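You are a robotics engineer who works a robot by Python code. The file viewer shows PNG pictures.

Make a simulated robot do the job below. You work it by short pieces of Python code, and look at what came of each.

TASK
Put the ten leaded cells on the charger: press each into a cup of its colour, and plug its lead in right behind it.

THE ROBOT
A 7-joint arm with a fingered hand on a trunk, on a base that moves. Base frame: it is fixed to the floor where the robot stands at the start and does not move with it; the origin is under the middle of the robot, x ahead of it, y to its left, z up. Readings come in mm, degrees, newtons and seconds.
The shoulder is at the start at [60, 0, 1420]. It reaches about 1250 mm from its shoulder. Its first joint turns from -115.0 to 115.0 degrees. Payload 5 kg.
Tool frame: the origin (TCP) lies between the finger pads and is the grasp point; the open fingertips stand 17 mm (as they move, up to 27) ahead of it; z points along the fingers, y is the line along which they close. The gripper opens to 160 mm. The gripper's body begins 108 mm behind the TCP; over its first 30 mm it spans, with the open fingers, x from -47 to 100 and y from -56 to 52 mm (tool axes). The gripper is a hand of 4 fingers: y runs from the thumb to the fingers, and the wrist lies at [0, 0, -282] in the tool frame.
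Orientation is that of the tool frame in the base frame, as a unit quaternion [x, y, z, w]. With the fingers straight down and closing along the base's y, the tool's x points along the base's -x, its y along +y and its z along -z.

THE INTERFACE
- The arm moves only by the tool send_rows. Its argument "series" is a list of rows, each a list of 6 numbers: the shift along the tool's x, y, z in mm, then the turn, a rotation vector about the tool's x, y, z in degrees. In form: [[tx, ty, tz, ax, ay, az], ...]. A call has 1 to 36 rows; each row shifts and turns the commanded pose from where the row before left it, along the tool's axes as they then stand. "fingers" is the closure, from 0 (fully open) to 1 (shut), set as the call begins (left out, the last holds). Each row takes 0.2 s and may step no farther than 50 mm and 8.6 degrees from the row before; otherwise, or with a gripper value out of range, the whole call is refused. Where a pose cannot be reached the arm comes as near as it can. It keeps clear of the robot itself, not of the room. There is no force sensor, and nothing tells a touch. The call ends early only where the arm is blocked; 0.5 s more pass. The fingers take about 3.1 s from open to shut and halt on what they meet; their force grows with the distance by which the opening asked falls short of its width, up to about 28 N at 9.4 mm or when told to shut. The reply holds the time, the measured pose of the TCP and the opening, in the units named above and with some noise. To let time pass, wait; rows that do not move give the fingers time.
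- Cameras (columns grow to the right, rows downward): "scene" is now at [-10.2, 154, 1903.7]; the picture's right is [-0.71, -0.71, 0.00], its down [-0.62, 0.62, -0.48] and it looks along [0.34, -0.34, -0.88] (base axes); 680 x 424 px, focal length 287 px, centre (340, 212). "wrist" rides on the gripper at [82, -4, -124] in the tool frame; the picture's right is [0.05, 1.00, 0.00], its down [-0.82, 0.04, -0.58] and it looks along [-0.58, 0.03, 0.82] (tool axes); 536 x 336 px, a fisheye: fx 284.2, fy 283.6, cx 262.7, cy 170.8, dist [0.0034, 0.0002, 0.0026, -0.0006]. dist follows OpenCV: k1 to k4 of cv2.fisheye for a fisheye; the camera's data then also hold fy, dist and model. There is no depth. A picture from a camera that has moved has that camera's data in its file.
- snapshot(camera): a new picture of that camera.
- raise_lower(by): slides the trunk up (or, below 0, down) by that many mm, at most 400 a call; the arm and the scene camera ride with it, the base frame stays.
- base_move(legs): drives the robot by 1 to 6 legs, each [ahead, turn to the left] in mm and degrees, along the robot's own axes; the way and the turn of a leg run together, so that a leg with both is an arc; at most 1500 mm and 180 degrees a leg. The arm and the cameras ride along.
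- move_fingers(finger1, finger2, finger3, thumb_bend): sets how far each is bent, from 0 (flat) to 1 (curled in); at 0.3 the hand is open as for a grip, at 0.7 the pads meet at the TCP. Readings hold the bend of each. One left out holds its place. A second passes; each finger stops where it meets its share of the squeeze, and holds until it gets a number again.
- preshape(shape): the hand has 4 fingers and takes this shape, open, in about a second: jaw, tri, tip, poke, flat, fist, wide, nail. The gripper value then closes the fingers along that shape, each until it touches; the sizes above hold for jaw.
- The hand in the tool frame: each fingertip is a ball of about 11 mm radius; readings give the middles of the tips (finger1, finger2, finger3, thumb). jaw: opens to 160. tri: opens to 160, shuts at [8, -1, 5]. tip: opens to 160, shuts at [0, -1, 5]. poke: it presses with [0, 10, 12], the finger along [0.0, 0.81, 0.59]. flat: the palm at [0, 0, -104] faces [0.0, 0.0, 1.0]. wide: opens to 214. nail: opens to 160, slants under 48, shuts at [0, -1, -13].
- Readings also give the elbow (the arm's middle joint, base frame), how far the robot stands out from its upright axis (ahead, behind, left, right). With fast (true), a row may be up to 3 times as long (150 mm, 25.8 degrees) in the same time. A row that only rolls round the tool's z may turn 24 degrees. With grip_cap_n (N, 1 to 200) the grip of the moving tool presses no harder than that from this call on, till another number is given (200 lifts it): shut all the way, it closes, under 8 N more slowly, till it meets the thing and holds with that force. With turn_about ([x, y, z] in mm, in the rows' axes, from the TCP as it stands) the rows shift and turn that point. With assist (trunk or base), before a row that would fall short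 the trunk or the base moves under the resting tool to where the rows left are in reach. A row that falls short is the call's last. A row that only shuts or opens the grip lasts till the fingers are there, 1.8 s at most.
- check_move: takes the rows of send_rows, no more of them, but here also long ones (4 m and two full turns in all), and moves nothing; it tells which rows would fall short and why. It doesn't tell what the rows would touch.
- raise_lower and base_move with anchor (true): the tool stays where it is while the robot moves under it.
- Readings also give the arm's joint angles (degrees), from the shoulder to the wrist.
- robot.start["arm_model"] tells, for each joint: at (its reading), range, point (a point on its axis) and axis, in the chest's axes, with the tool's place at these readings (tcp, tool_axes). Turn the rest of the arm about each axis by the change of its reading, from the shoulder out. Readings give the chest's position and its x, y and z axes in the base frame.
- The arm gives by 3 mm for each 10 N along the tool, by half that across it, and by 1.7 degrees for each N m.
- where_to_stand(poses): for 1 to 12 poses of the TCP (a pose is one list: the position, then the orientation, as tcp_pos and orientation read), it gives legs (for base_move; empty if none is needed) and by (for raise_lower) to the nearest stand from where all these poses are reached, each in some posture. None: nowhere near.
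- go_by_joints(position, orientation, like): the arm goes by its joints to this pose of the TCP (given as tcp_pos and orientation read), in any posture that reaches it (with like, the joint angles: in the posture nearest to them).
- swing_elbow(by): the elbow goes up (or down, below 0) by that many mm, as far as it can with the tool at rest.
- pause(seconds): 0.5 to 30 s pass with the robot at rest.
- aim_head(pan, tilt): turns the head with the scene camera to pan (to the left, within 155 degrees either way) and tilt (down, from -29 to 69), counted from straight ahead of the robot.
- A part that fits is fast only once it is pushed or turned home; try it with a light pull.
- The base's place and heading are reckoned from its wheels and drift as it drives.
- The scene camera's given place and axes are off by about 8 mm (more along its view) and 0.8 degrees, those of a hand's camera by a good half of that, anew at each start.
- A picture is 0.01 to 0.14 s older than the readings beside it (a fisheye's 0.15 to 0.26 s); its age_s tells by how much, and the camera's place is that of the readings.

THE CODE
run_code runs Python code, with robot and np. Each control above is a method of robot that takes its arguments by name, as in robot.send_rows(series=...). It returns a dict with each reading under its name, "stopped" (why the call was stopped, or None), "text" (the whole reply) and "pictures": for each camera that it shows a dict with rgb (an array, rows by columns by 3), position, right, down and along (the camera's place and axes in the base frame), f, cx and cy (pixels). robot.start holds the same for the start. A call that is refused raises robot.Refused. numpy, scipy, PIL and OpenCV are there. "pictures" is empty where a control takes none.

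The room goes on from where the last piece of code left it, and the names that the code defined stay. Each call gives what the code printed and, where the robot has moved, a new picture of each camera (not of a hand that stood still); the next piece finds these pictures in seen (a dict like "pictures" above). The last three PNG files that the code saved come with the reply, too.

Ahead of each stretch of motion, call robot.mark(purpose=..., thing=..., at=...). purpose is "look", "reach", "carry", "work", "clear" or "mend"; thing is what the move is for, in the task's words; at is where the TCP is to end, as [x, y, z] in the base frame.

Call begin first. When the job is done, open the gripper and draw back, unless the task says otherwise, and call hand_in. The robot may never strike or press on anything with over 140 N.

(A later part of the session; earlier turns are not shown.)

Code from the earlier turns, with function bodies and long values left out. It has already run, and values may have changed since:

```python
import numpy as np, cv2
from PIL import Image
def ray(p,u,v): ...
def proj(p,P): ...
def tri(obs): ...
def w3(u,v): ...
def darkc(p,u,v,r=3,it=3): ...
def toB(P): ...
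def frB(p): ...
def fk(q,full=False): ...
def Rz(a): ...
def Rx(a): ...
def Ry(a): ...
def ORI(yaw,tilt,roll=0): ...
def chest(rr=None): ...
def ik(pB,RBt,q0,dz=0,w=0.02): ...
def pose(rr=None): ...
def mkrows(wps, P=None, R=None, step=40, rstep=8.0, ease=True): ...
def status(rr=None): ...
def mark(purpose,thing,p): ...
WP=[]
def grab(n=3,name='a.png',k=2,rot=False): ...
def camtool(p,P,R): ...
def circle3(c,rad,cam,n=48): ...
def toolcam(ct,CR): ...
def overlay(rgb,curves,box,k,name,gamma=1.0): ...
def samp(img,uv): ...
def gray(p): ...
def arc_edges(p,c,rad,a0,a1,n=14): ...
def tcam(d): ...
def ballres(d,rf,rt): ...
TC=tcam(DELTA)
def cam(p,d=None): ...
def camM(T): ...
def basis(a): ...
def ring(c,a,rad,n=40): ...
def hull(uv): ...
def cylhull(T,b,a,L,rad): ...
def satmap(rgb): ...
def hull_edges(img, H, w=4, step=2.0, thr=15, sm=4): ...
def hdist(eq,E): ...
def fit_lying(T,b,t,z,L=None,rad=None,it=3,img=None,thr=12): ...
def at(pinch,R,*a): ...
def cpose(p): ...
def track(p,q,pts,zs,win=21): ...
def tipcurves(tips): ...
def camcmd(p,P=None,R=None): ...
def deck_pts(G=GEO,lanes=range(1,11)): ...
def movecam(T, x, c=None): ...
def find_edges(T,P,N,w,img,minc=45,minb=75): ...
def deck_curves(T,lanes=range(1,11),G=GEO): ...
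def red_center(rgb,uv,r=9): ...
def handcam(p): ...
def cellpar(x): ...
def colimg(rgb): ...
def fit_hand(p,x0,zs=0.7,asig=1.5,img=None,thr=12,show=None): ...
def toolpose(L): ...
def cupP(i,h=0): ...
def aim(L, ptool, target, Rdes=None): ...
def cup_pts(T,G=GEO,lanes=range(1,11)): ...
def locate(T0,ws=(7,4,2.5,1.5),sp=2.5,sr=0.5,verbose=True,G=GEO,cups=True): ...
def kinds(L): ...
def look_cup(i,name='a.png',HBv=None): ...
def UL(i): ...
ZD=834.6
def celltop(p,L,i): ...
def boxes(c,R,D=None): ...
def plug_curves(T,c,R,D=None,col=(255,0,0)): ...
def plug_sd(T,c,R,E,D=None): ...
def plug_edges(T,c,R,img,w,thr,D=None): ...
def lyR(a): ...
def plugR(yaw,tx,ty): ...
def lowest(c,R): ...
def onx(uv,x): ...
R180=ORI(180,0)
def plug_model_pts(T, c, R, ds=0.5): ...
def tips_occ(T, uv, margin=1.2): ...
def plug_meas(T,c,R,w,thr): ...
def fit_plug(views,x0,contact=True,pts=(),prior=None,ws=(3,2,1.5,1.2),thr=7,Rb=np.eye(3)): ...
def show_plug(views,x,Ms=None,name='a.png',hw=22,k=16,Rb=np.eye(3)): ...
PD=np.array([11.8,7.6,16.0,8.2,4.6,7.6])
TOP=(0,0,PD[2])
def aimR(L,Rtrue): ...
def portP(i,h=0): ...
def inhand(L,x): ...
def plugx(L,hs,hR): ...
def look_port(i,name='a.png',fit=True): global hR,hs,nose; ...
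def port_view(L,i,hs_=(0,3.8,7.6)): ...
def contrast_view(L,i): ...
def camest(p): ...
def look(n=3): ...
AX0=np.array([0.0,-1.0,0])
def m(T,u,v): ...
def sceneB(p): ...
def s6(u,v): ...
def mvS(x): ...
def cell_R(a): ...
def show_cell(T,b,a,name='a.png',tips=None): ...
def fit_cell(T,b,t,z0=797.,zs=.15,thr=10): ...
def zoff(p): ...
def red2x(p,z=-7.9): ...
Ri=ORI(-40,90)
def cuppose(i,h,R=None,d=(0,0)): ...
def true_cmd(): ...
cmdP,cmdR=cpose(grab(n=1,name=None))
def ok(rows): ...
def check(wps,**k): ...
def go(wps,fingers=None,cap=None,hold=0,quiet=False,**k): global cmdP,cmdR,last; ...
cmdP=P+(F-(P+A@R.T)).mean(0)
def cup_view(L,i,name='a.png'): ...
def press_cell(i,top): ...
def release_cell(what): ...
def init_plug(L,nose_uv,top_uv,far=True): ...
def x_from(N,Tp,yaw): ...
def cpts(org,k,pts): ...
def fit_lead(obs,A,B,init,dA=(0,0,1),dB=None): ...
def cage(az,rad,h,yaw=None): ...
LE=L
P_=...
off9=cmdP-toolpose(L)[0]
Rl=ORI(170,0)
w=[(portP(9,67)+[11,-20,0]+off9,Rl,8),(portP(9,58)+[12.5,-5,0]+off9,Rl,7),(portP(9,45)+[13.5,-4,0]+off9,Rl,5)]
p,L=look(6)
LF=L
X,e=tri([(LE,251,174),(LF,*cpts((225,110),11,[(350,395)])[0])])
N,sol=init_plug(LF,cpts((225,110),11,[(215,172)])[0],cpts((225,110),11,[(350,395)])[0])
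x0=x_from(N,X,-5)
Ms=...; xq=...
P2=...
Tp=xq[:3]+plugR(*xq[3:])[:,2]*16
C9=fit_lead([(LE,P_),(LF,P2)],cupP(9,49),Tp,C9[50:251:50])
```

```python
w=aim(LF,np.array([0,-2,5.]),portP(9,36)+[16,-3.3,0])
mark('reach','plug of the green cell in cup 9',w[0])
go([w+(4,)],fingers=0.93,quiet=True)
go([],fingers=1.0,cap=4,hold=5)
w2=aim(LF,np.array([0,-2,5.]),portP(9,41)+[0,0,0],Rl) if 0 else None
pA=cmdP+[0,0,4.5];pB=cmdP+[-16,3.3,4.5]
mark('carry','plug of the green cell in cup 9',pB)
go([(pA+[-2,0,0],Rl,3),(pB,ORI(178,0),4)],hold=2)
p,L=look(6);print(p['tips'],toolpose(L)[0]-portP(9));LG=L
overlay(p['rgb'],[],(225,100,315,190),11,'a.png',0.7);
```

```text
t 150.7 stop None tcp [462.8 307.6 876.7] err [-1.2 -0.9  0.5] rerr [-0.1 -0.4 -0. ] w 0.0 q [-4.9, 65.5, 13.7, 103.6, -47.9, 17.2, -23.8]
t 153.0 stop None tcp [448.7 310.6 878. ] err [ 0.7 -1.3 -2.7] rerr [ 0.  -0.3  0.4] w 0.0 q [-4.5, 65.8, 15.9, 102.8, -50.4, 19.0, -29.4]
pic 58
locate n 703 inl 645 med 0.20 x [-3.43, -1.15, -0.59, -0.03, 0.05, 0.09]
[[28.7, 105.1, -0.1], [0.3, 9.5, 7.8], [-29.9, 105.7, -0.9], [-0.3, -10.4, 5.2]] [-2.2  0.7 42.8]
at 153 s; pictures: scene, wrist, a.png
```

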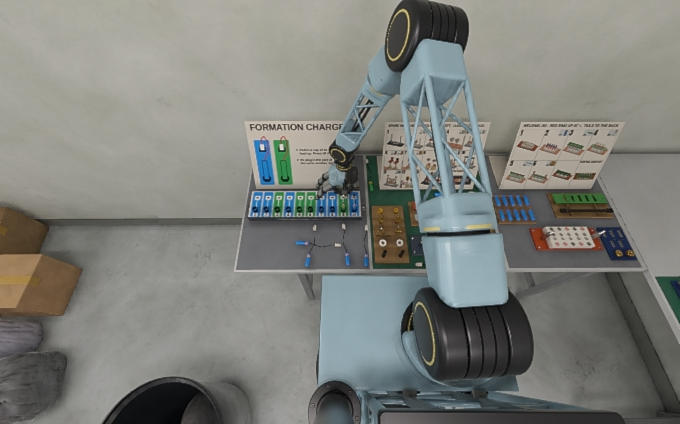

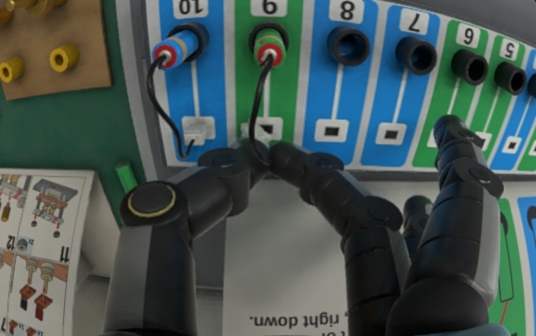

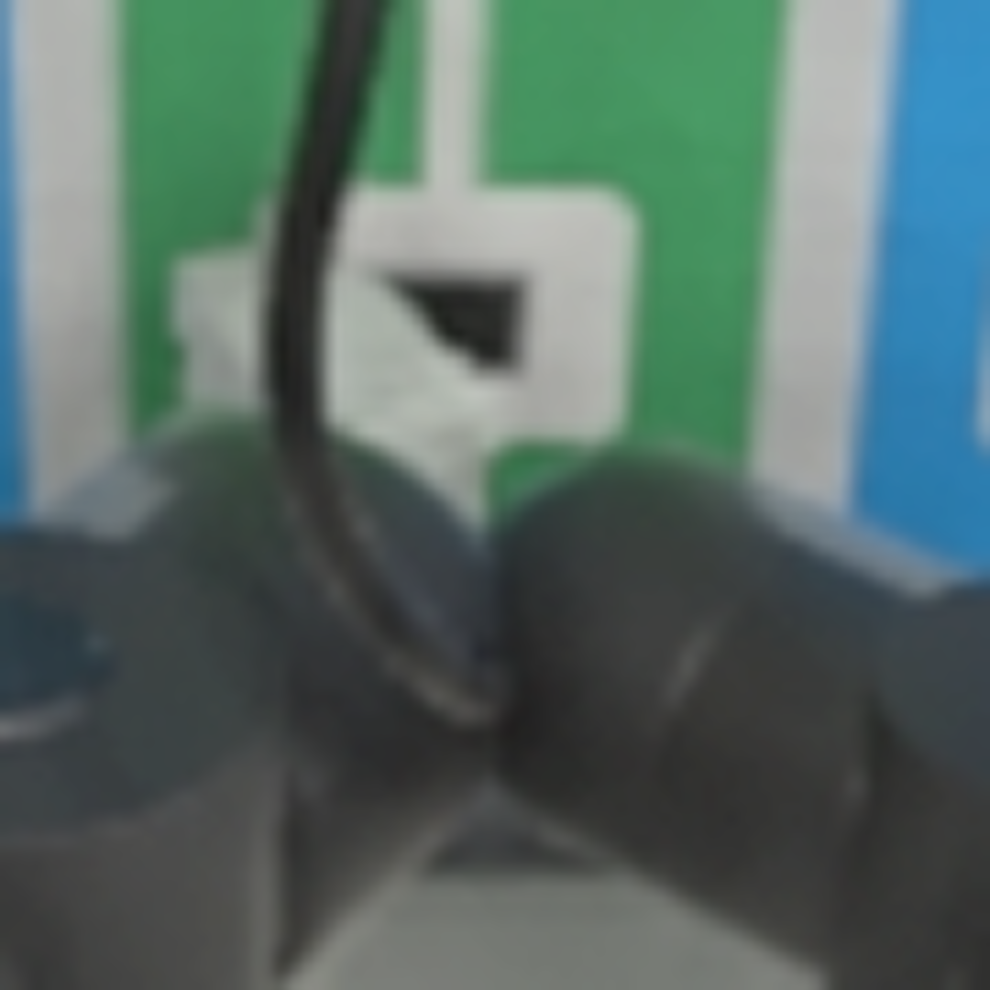

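```python
go([(cmdP+[0,0,5],cmdR,3)],hold=2)
p,L=look(6);print(p['tips'],toolpose(L)[0]-portP(9));LH=L
overlay(p['rgb'],[],(225,100,315,190),11,'a.png',0.7);
```

```text
t 154.0 stop None tcp [447.9 310.  883.9] err [ 0.  -1.8 -1.8] rerr [-0.  -0.2  0.2] w 0.0 q [-4.3, 65.3, 16.1, 103.0, -50.1, 19.4, -29.6]
pic 59
locate n 720 inl 665 med 0.20 x [-2.48, -0.69, -0.82, -0.06, 0.08, -0.01]
[[28.7, 105.1, -0.1], [0.3, 9.5, 7.8], [-29.9, 105.7, -0.9], [-0.3, -10.4, 5.2]] [-2.1  1.1 48.2]
at 154 s; pictures: scene, wrist, a.png
```

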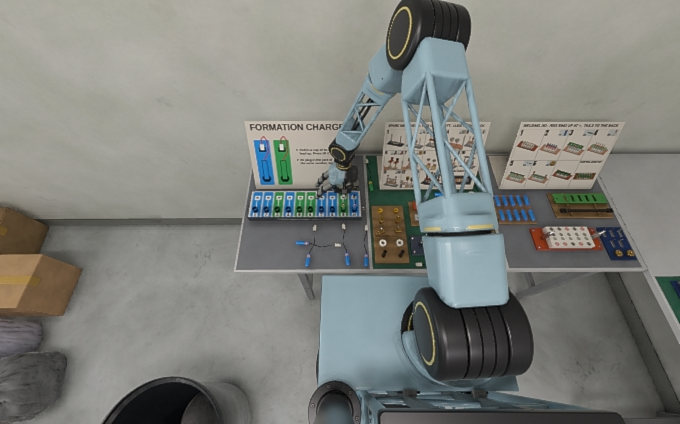

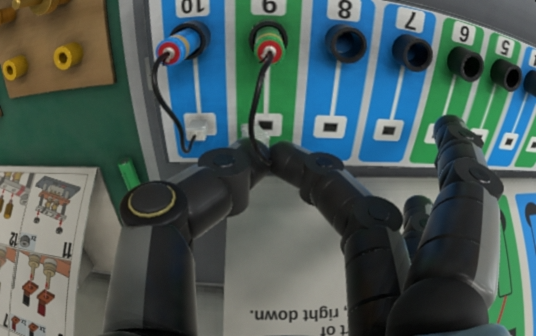

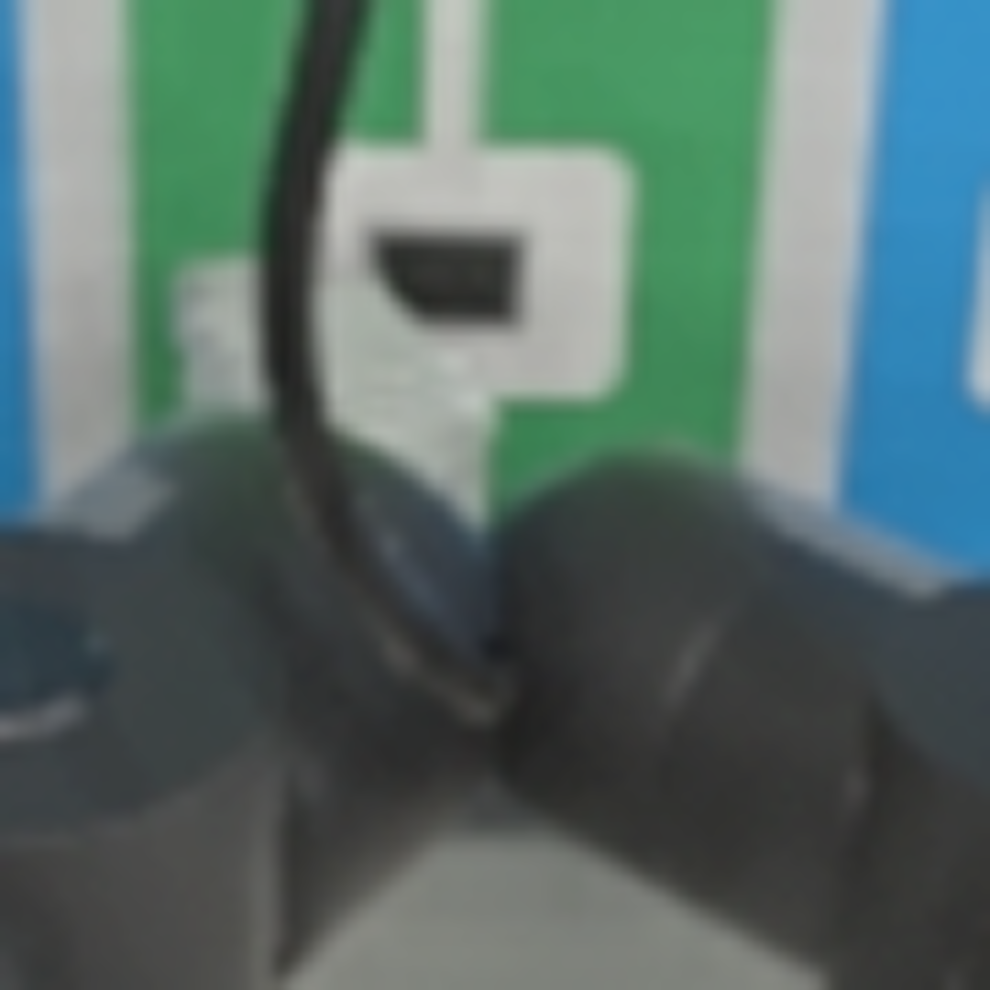

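```python
P,R=toolpose(LH)
pin=P+R@np.array([0,-.5,6.5])
o,d=ray(LH,*cpts((225,100),11,[(262,262)])[0])
for Ln in(33,35,37):
    b=(o-pin)@d;disc=b*b-((o-pin)@(o-pin)-Ln**2);N=o+d*(-b+np.sqrt(disc));print(Ln,N-portP(9),R.T@(N-P))
b=(o-pin)@d;N=o+d*(-b+np.sqrt(b*b-((o-pin)@(o-pin)-35.5**2)))
x0=x_from(N,pin+[-1.5,0,0],0);print(x0)
xq,Ms=fit_plug([LH],x0,False,prior=(x0,np.array([2,2,.6,15,6,6])))
show_plug([LH],xq,Ms,'a.png',k=14)
hs,hR=inhand(LH,xq);nose=hs-hR[:,2]*PD[5];print(hs,nose,hs+hR[:,2]*16)
xg=plugx(LG,hs,hR);show_plug([LG],xg,None,'b.png',k=14)
```

```text
33 [10.9 -6.4 12.1] [  7.  -13.3  36.1]
35 [11.  -5.3  9.7] [  5.9 -13.4  38.5]
37 [11.2 -4.1  7.3] [  4.7 -13.5  40.8]
[456.1 304.9 850.5   0.   -9.9 -23.3]
plug [457.5, 305.9, 850.6, -3.6, -3.1, -22.9] n [71] med 0.14
[  3.4 -11.8  32.1] [  3.7 -14.8  39.1] [ 2.7 -5.5 17.4]
at 154 s; pictures: a.png, b.png
```

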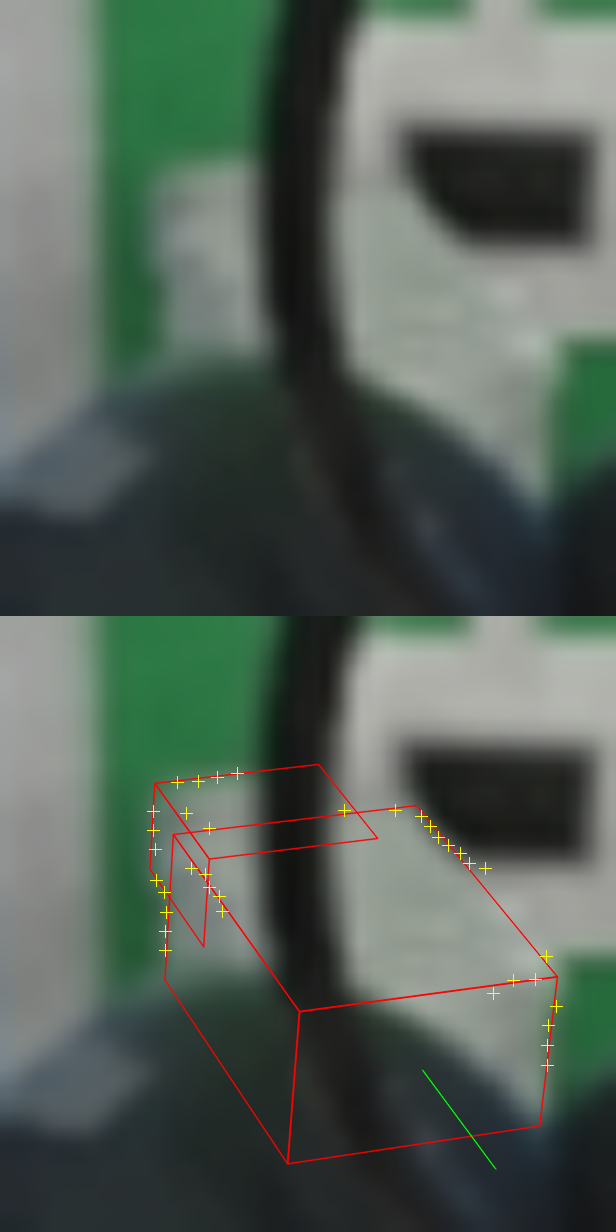

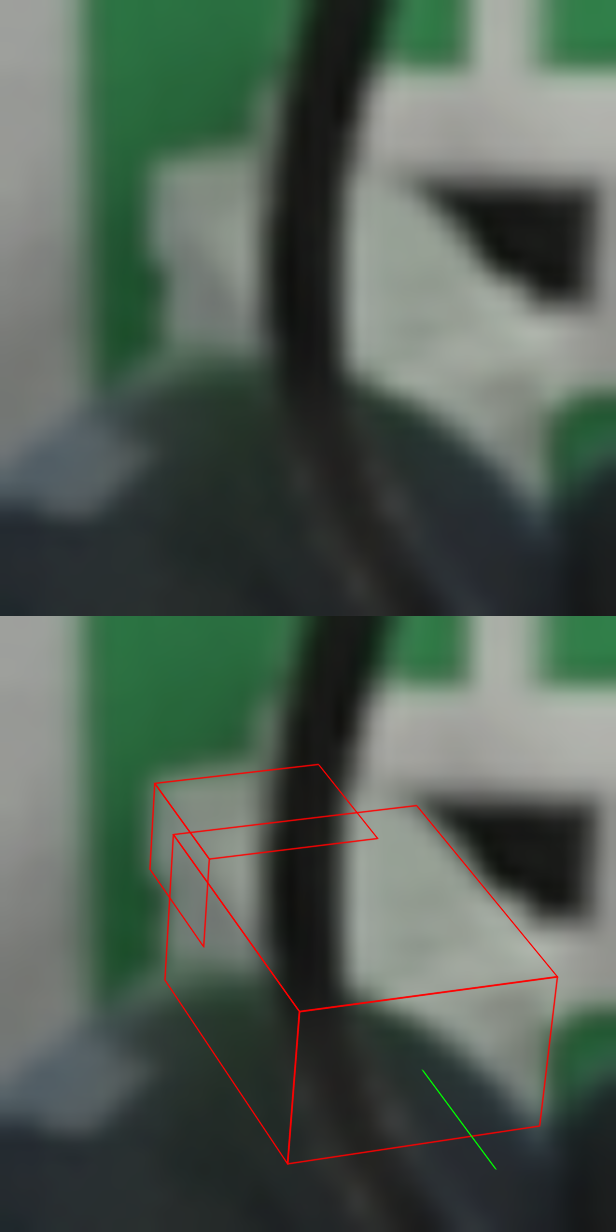

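```python
o=TC['position'];hs=o+(hs-o)*1.007;nose=hs-hR[:,2]*PD[5];print(nose)
Rd=Ry(13)@Rx(2)@Rz(3)@cmdR
w=aim(LH,nose,portP(9,2.0)+[0.2,0,0],Rd)
mark('carry','plug of the green cell in cup 9',w[0]+[0,0,-5])
go([w+(4,)],hold=2,rstep=4)
p,L,xq=look_port(9)
```

```text
[  3.1 -14.8  40.3]
t 155.6 stop None tcp [445.4 310.2 879.4] err [ 0.6 -2.  -2.8] rerr [ 0.  -0.1  0.2] w 0.0 q [6.9, 67.5, 22.6, 105.9, -52.8, 10.0, -38.0]
pic 60
locate n 966 inl 898 med 0.20 x [-4.54, -0.64, -0.45, -0.09, 0.07, 0.01]
plug [446.0, 308.0, 844.1, 0.3, 3.3, -10.4] n [79] med 0.13
pred [ -2.   -0.2   9.5  -1.   -0.1 -10.1] fit [ -2.   -0.6   9.5   0.3   3.3 -10.4] tool h 44.67157832097905 [0.3, 9.5, 7.8] [-0.3, -10.4, 5.2]
at 156 s; pictures: scene, wrist, a.png
```

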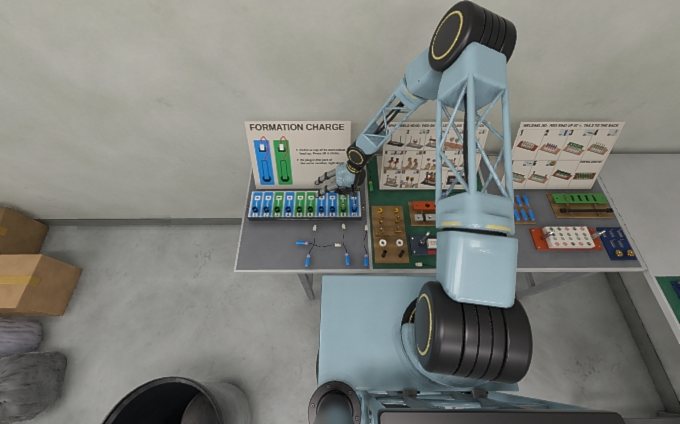

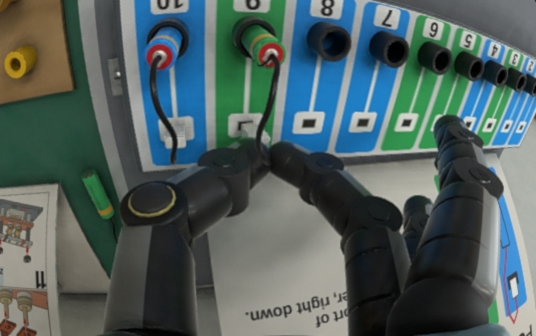

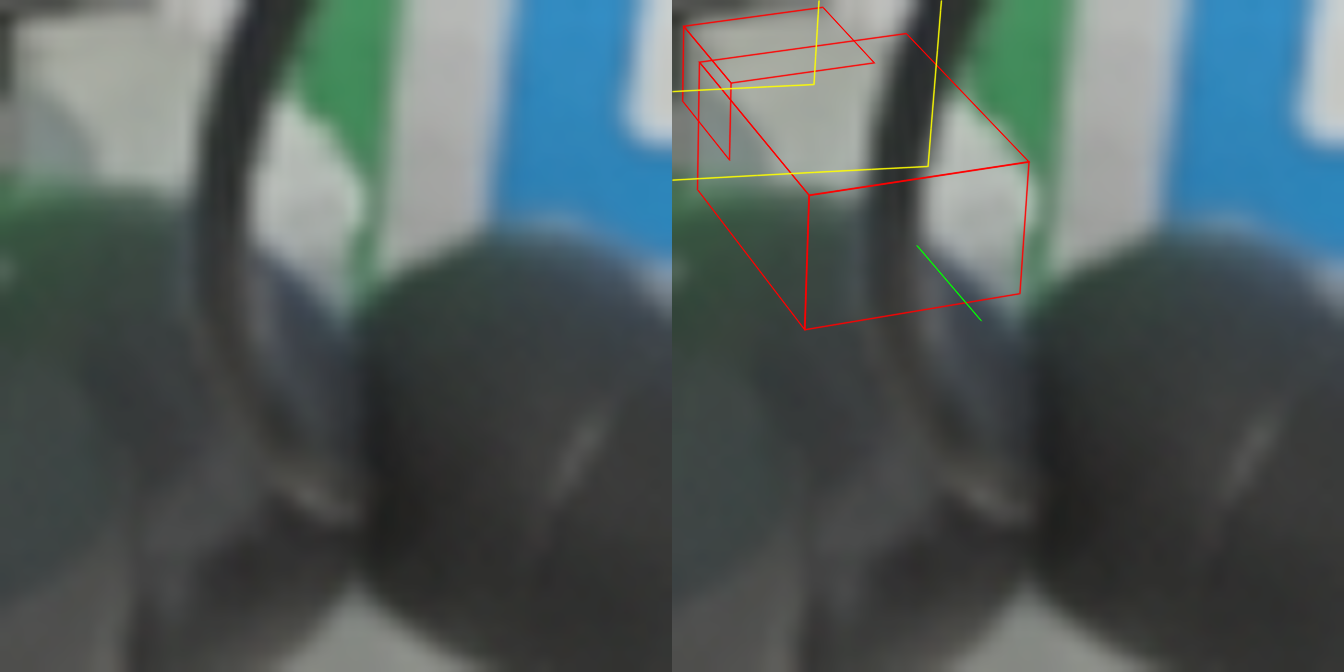

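```python
def pv(L,i,xq,name='a.png',hw=22,k=14):
    u,v=proj(L,portP(i,4)).astype(int);box=(u-hw,v-hw+4,u+hw,v+hw)
    im=np.hstack([overlay(L['rgb'],c,box,k,None,0.8) for c in([],plug_curves(L,xq[:3],plugR(*xq[3:]))+[(c,(255,255,0)) for c in deck_curves(L,[i])[1:2]])])
    if name: Image.fromarray(im).save(name)
    print('nose rel port',xq[:3]-plugR(*xq[3:])[:,2]*PD[5]-portP(i));return im
pv(L,9,xq);
```

```text
nose rel port [-0.7 -0.1  2.1]
at 156 s; pictures: a.png
```

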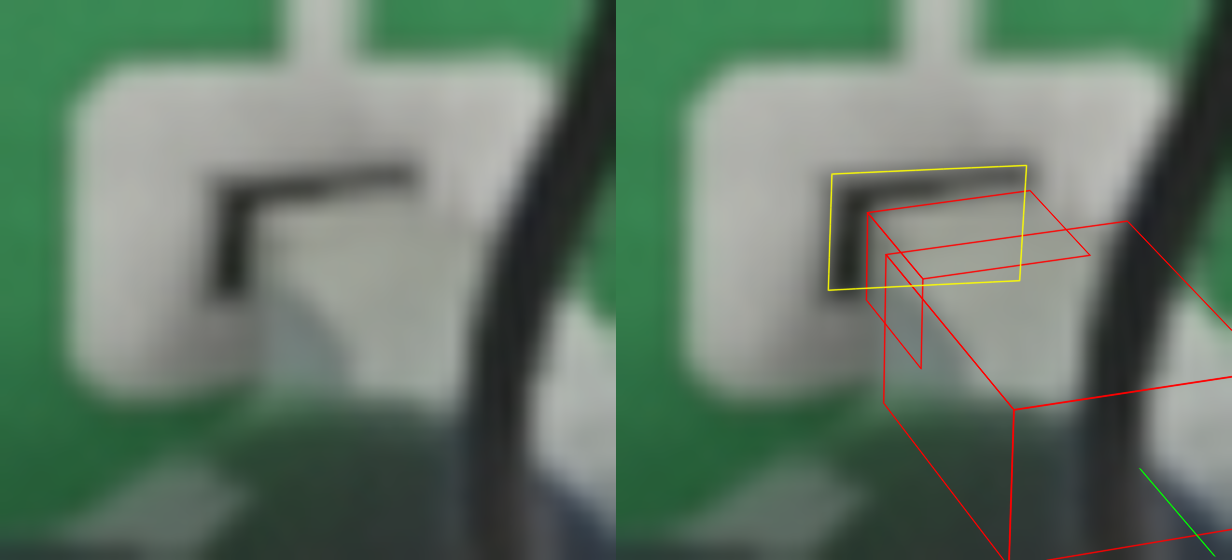

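```python
pe=cmdP+[1.1,0.3,-5.6]
mark('work','plug of the green cell in cup 9',pe)
go([(pe,cmdR,2)],hold=2)
p,L,xq=look_port(9,None);pv(L,9,xq);
```

```text
t 156.6 stop None tcp [444.9 311.1 876.6] err [-1.  -1.3 -0. ] rerr [ 0.  -0.1  0.2] w 0.0 q [6.8, 67.9, 22.4, 105.6, -52.8, 9.8, -38.1]
pic 61
locate n 945 inl 877 med 0.20 x [-2.82, -1.41, -0.49, -0.08, 0.16, -0.07]
plug [447.7, 308.0, 840.4, -0.5, 1.7, -14.5] n [66] med 0.24
pred [ -0.3  -0.2   5.8  -1.1  -0.1 -10. ] fit [ -0.3  -0.6   5.8  -0.5   1.7 -14.5] tool h 40.93999304711497 [0.3, 9.5, 7.8] [-0.3, -10.4, 5.2]
nose rel port [ 1.6 -0.4 -1.6]
at 157 s; pictures: scene, wrist, a.png
```

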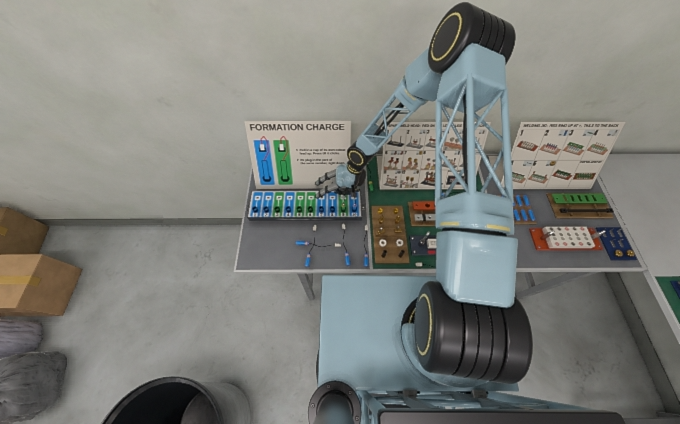

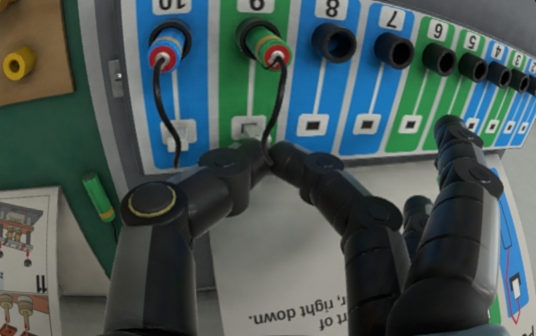

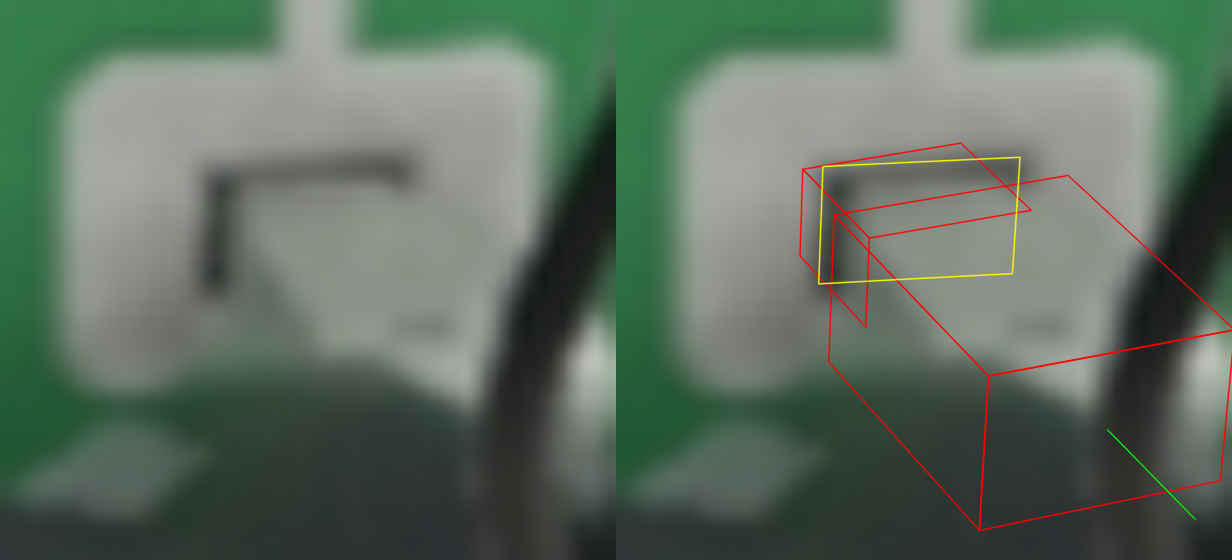

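```python
Ru=aimR(L,R180)
pin0=np.array([1.8,-0.7,6.5]);P,R=toolpose(L);print(P+R@pin0-portP(9))
w1=aim(L,pin0,portP(9,33.6)+[-3,0,0],Ry(8)@Ru);w2=aim(L,pin0,portP(9,33.0)+[0,0,0],Ru)
mark('work','plug of the green cell in cup 9',w2[0])
go([w1+(2,),w2+(2,)],hold=2,rstep=4)
p,L=look();print(toolpose(L)[0]-portP(9),p['tips'])
Image.fromarray(port_view(L,9)).save('a.png')
```

```text
[-5.1 -0.3 34.4]
t 157.9 stop None tcp [448.7 312.6 875.3] err [-0.9 -0.4  0.1] rerr [-0.2 -0.2  0.3] w 0.0 q [-4.3, 66.3, 15.9, 102.3, -50.9, 19.2, -31.2]
pic 62
locate n 682 inl 631 med 0.20 x [-2.72, -1.79, -0.8, -0.13, 0.62, -0.0]
[-0.1  2.5 39.2] [[28.7, 105.1, -0.1], [-0.1, 8.1, 7.2], [-29.9, 105.7, -0.9], [-0.3, -10.4, 5.2]]
at 158 s; pictures: scene, wrist, a.png
```

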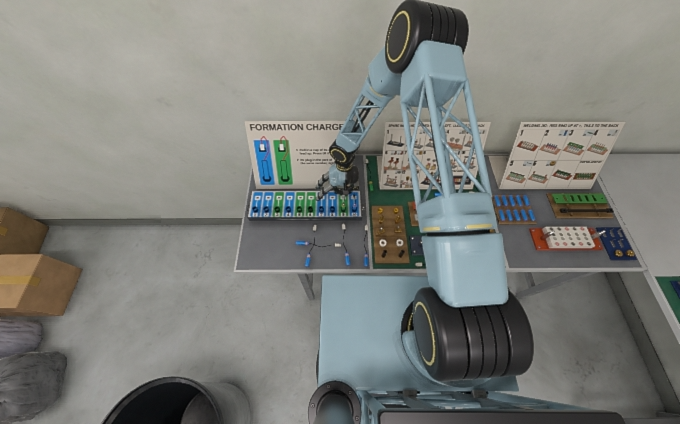

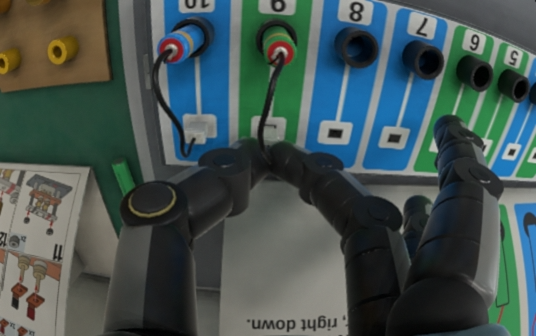

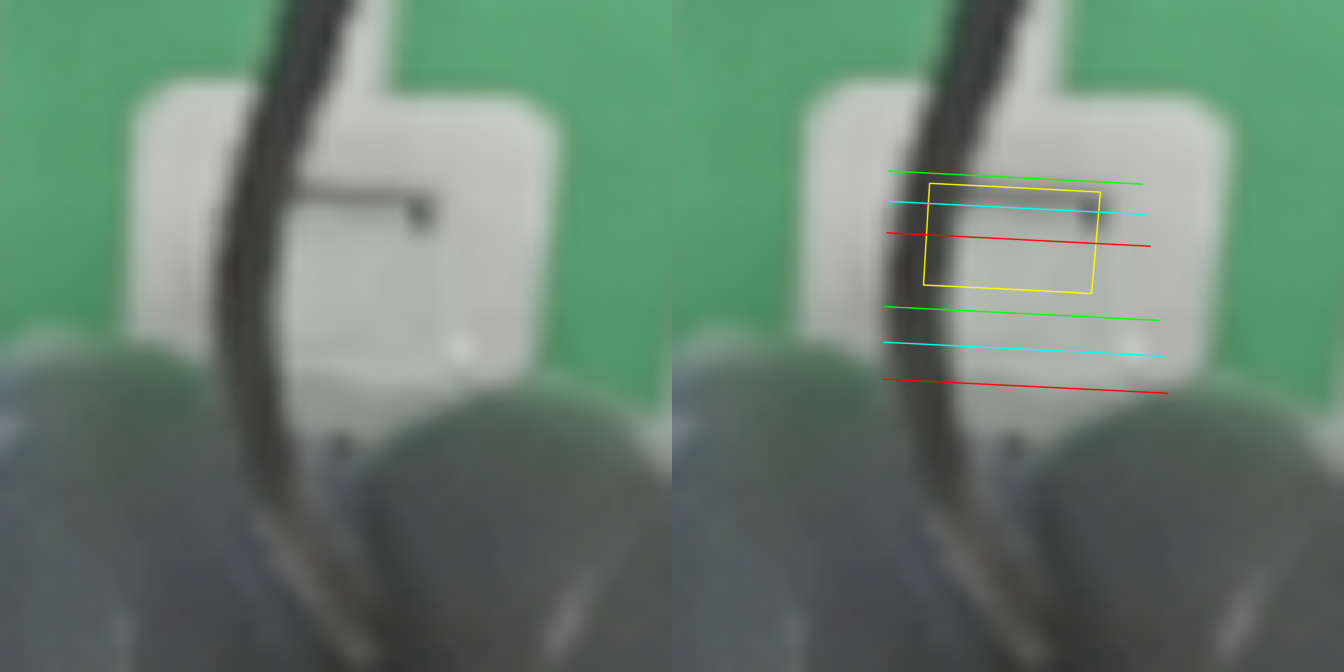

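```python
w1=aim(L,AX0,portP(9,35.5)+[0,0.8,0],Ru);w2=aim(L,AX0,portP(9,25)+[0,0.5,0],Ru)
mark('work','plug of the green cell in cup 9',w2[0])
go([w1+(2,),w2+(3,)],hold=2)
p,L=look();print(toolpose(L)[0]-portP(9),p['tips'])
Image.fromarray(port_view(L,9)).save('a.png');Image.fromarray(contrast_view(L,9)).save('b.png')
```

```text
t 159.6 stop None tcp [447.8 310.4 867.4] err [-0.9 -0.5  6.4] rerr [-0.1 -0.1  0.2] w 0.0 q [-5.0, 67.0, 15.2, 101.9, -51.1, 18.3, -30.6]
pic 63
locate n 635 inl 581 med 0.20 x [-3.04, -0.98, -1.2, 0.08, 0.16, 0.02]
[-2.   1.1 31.5] [[28.7, 105.1, -0.1], [-0.1, 8.1, 7.2], [-29.9, 105.7, -0.9], [-0.3, -10.4, 5.2]]
at 160 s; pictures: scene, wrist, a.png, b.png
```

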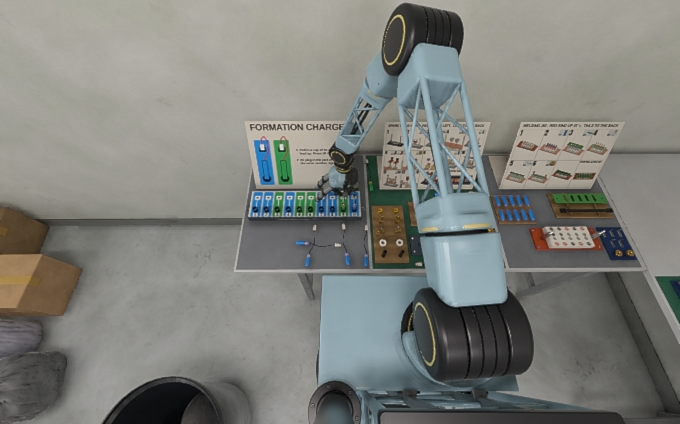

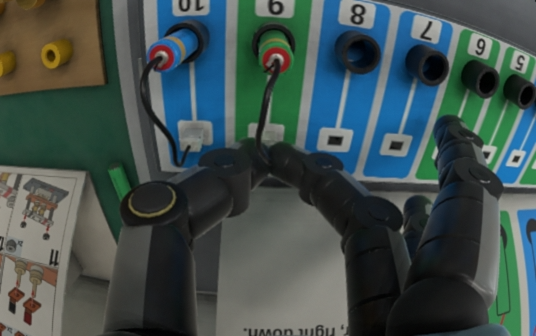

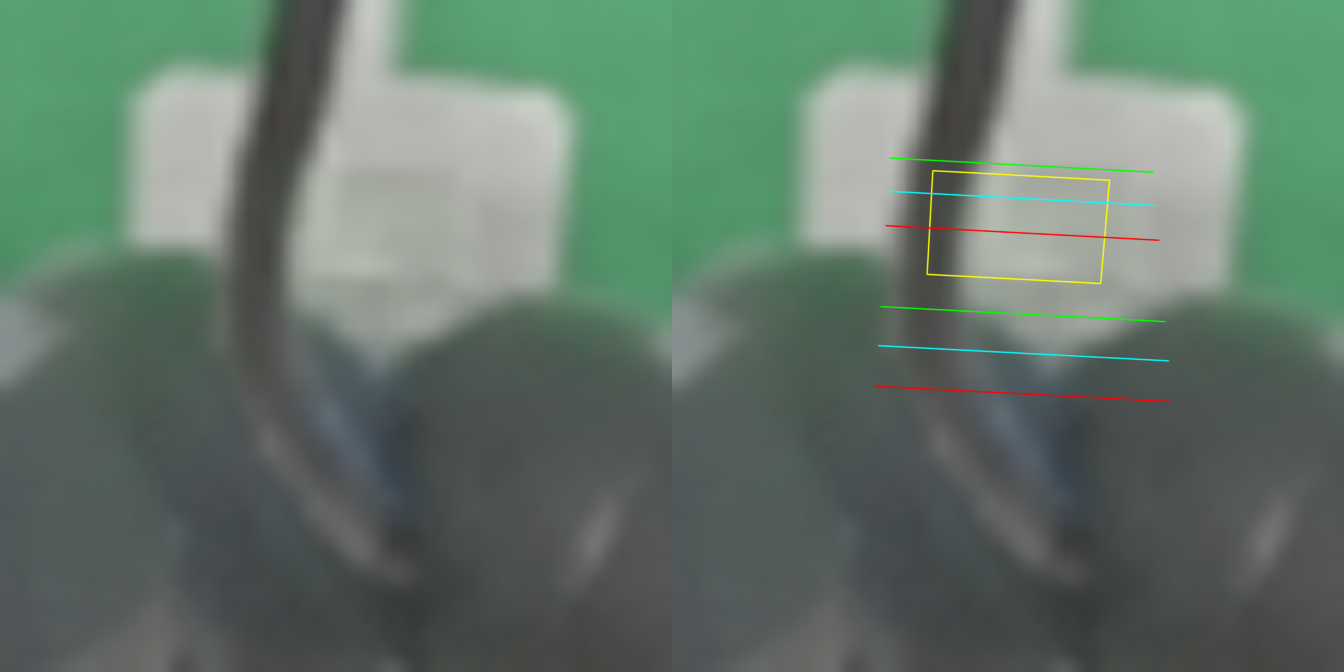

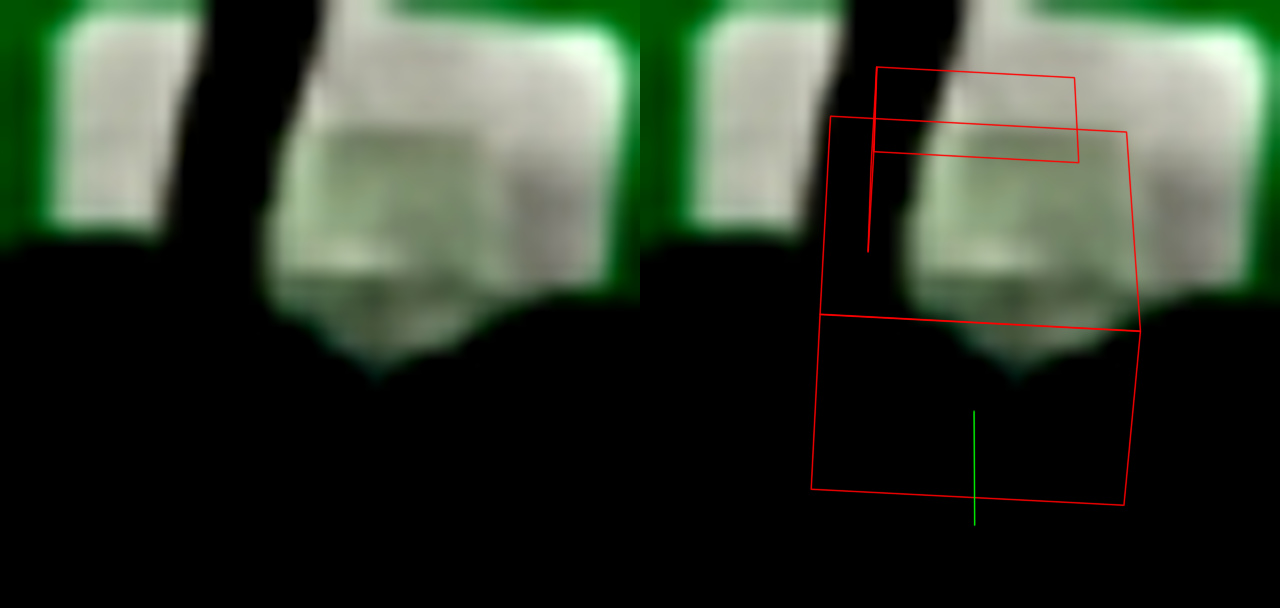

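```python
go([(cmdP+[0,0,12.0],cmdR,4)],hold=2)
p,L=look();print(toolpose(L)[0]-portP(9),p['tips'])
Image.fromarray(np.hstack([port_view(L,9)])).save('a.png');Image.fromarray(contrast_view(L,9)).save('b.png')
```

```text
t 160.8 stop None tcp [448.6 308.5 872.2] err [-0.1 -2.4 -0.8] rerr [-0.2 -0.2  0.2] w 0.0 q [-5.0, 66.4, 15.3, 102.5, -50.9, 18.7, -30.7]
pic 64
locate n 655 inl 597 med 0.20 x [-3.12, -1.28, -1.06, -0.08, -0.02, 0.05]
[-1.4 -0.3 35.7] [[28.7, 105.1, -0.1], [-0.1, 8.1, 7.2], [-29.9, 105.7, -0.9], [-0.3, -10.4, 5.2]]
at 161 s; pictures: scene, wrist, a.png, b.png
```

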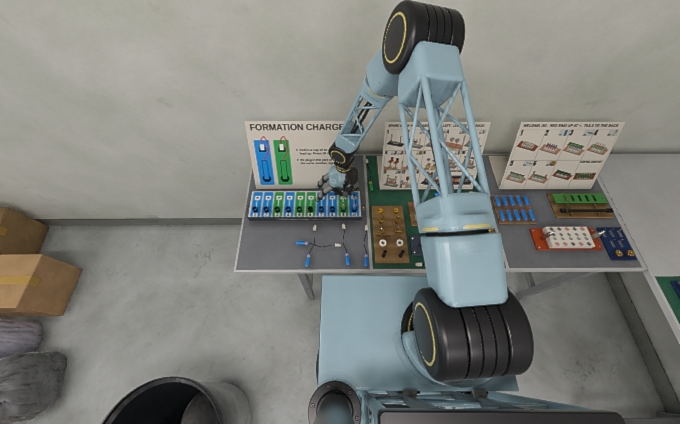

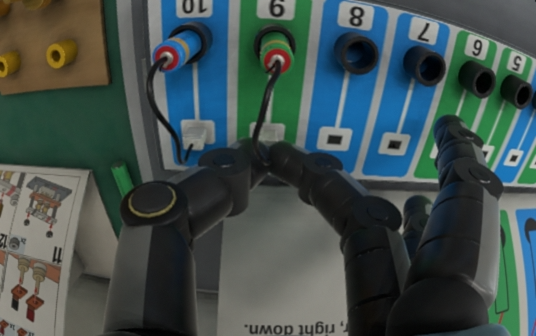

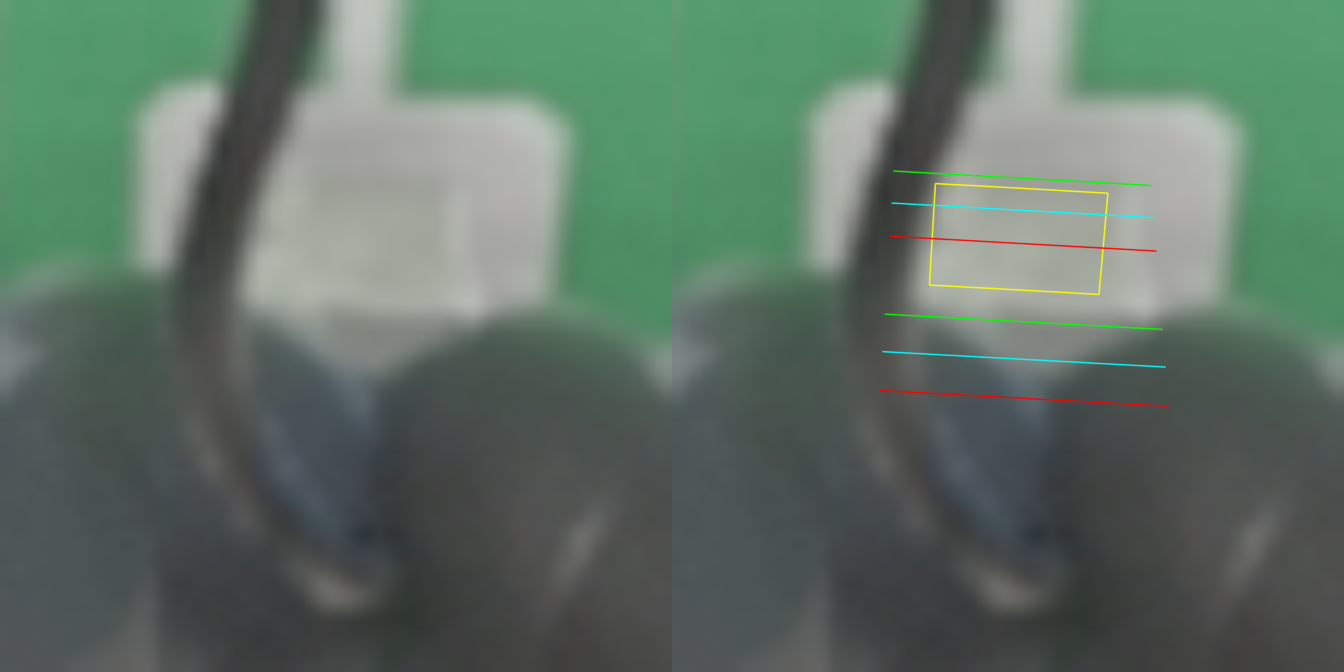

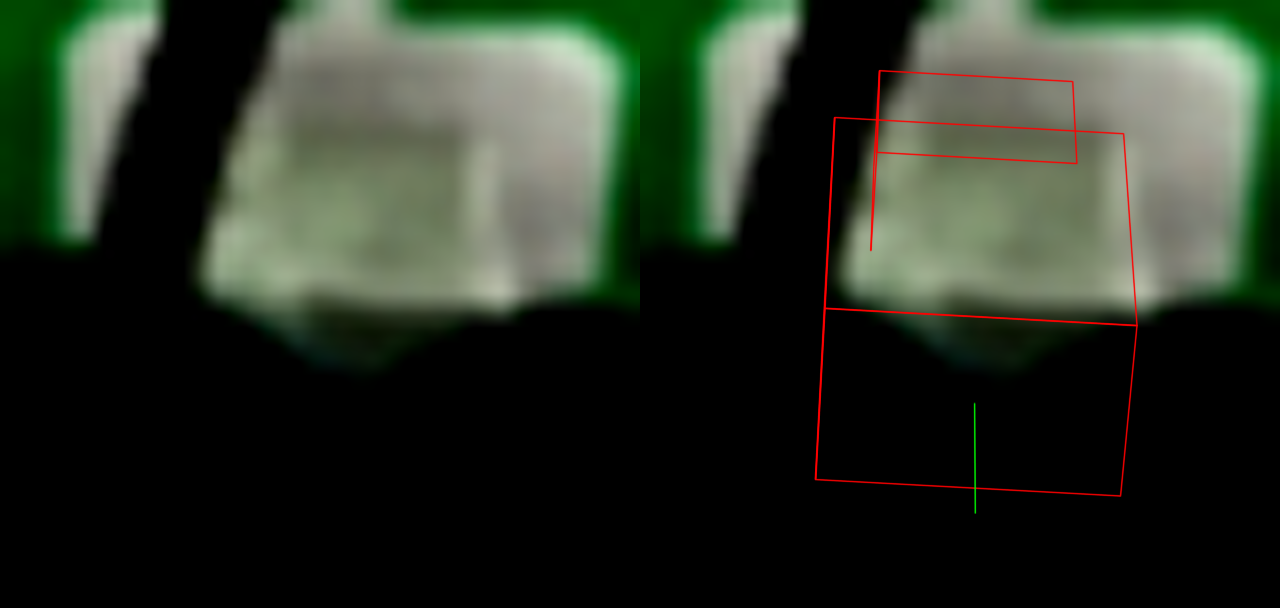

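```python
for k,q in enumerate(WP):
    if 30<k<50:
        P,R=q['tcp'];print(k,P-cupP(9),'x',np.round(R[:,0],2).tolist(),'z',np.round(R[:,2],2).tolist(),q['tips'])
print(Ri)
```

```text
31 [46.8 63.2 31.3] x [-0.02, -1.0, -0.0] z [-0.02, 0.0, -1.0] [[30.2, 123.2, -12.5], [-0.5, 10.1, 5.8], [-29.6, 118.6, -10.2], [0.4, -13.1, 4.2]]
32 [47.2 64.1 30.2] x [-0.02, -1.0, -0.0] z [-0.02, 0.0, -1.0] [[29.7, 119.2, -10.6], [0.1, 9.2, 5.8], [-29.6, 118.6, -10.2], [0.4, -13.1, 4.2]]
33 [48.5 62.3 32.8] x [-0.01, -1.0, 0.0] z [-0.01, -0.0, -1.0] [[30.6, 121.5, -11.2], [-0.1, 11.3, 5.6], [-29.6, 118.6, -10.2], [0.4, -13.1, 4.2]]
34 [47.4 60.5 25.7] x [-0.01, -1.0, 0.0] z [-0.01, -0.0, -1.0] [[30.0, 106.7, -1.7], [0.3, 14.7, 6.5], [-30.1, 104.9, -0.4], [0.0, -17.9, 3.9]]
35 [46.4 60.9 26.4] x [-0.01, -1.0, 0.0] z [-0.01, -0.0, -1.0] [[29.6, 106.2, -0.6], [0.3, 14.7, 6.5], [-30.1, 104.9, -0.4], [0.0, -17.9, 3.9]]
36 [46.6 62.5 29.8] x [-0.01, -1.0, 0.0] z [-0.02, -0.0, -1.0] [[29.6, 106.2, -0.6], [-0.3, 10.1, 5.8], [-30.1, 104.9, -0.4], [-0.7, -13.3, 3.8]]
37 [112.5  43.7 151.5] x [-0.0, -1.0, 0.0] z [0.0, 0.0, -1.0] [[29.6, 124.6, -15.4], [0.0, 26.5, 5.3], [-29.9, 124.9, -14.6], [0.0, -29.0, 3.7]]
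38 [411.7 -31.7 216.7] x [0.0, -1.0, 0.0] z [0.0, 0.0, -1.0] [[29.6, 124.6, -15.4], [0.0, 26.5, 5.3], [-29.9, 124.9, -14.6], [0.0, -29.0, 3.7]]
39 [ 725.3 -201.2  -10.6] x [1.0, 0.02, 0.0] z [0.0, 0.0, -1.0] [[30.0, 124.6, -14.3], [0.2, 22.1, -12.5], [-29.9, 124.9, -14.6], [0.1, -24.3, -14.5]]
40 [ 712.8 -203.8  -37.5] x [1.0, 0.05, 0.0] z [0.0, 0.0, -1.0] [[30.0, 124.6, -14.3], [0.2, 22.1, -12.5], [-29.9, 124.9, -14.6], [0.1, -24.3, -14.5]]
41 [ 714.9 -203.5    1.2] x [1.0, 0.05, 0.0] z [0.0, 0.0, -1.0] [[29.8, 94.1, 4.3], [0.4, 13.0, -13.1], [-30.1, 95.8, 4.2], [-0.4, -16.4, -14.8]]
42 [ 472.9 -218.3  191.5] x [0.87, 0.26, 0.41] z [0.39, 0.12, -0.91] [[29.8, 94.1, 4.3], [0.4, 13.0, -13.1], [-30.1, 95.8, 4.2], [-0.4, -16.4, -14.8]]
43 [ 472.9 -218.3  191.5] x [0.87, 0.26, 0.41] z [0.39, 0.12, -0.91] [[29.8, 94.1, 4.3], [0.4, 13.0, -13.1], [-30.1, 95.8, 4.2], [-0.4, -16.4, -14.8]]
44 [ -5.   -1.1 107.2] x [-0.0, 0.0, 1.0] z [0.64, 0.77, 0.0] [[29.8, 94.1, 4.3], [0.4, 13.0, -13.1], [-30.1, 95.8, 4.2], [-0.4, -16.4, -14.8]]
45 [ 6.9  4.  57.9] x [-0.0, 0.0, 1.0] z [0.64, 0.77, 0.0] [[29.8, 94.1, 4.3], [0.4, 13.0, -13.1], [-30.1, 95.8, 4.2], [-0.4, -16.4, -14.8]]
46 [ 7.5  5.8 48.7] x [-0.0, 0.0, 1.0] z [0.64, 0.77, 0.0] [[29.8, 94.1, 4.3], [0.4, 13.0, -13.1], [-30.1, 95.8, 4.2], [-0.4, -16.4, -14.8]]
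47 [ 4.8  5.2 36.1] x [-0.01, 0.0, 1.0] z [0.64, 0.77, 0.0] [[29.8, 94.1, 4.3], [0.4, 13.0, -13.1], [-30.1, 95.8, 4.2], [-0.4, -16.4, -14.8]]
48 [ 5.9  6.4 36.9] x [-0.0, 0.0, 1.0] z [0.64, 0.77, -0.0] [[29.8, 94.1, 4.3], [-0.1, 13.5, -11.8], [-30.1, 95.8, 4.2], [-0.2, -15.9, -14.8]]
49 [-19.9 -23.3  99. ] x [0.15, 0.34, 0.93] z [0.39, 0.84, -0.37] [[30.5, 124.9, -15.3], [0.0, 27.8, -12.3], [-30.2, 123.8, -14.5], [0.2, -29.6, -14.2]]
[[ 0.   0.8  0.6]
 [ 0.  -0.6  0.8]
 [ 1.   0.  -0. ]]
at 161 s; pictures: none, as the robot has not moved
```

```python
Image.fromarray(np.vstack([np.hstack([WP[45]['rgb'],WP[47]['rgb']]),np.hstack([WP[48]['rgb'],WP[49]['rgb']])])).resize((1608,1008),Image.BICUBIC).save('a.png')
for k in(45,46,47,48):
    q=WP[k];P,R=q['tcp'];print(k,np.round(R,3).tolist(),P+R@np.array(q['tips'][2])-cupP(9))
```

```text
45 [[-0.005, 0.77, 0.638], [0.002, -0.638, 0.77], [1.0, 0.005, 0.002]] [ 83.4 -54.   28.3]
46 [[-0.005, 0.769, 0.64], [0.002, -0.64, 0.769], [1.0, 0.005, 0.002]] [ 84.  -52.3  19.1]
47 [[-0.006, 0.767, 0.641], [0.003, -0.641, 0.767], [1.0, 0.007, 0.002]] [ 81.2 -53.1   6.7]
48 [[-0.004, 0.768, 0.641], [0.005, -0.64, 0.768], [1.0, 0.006, -0.001]] [ 82.3 -51.9   7.4]
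at 161 s; pictures: a.png
```

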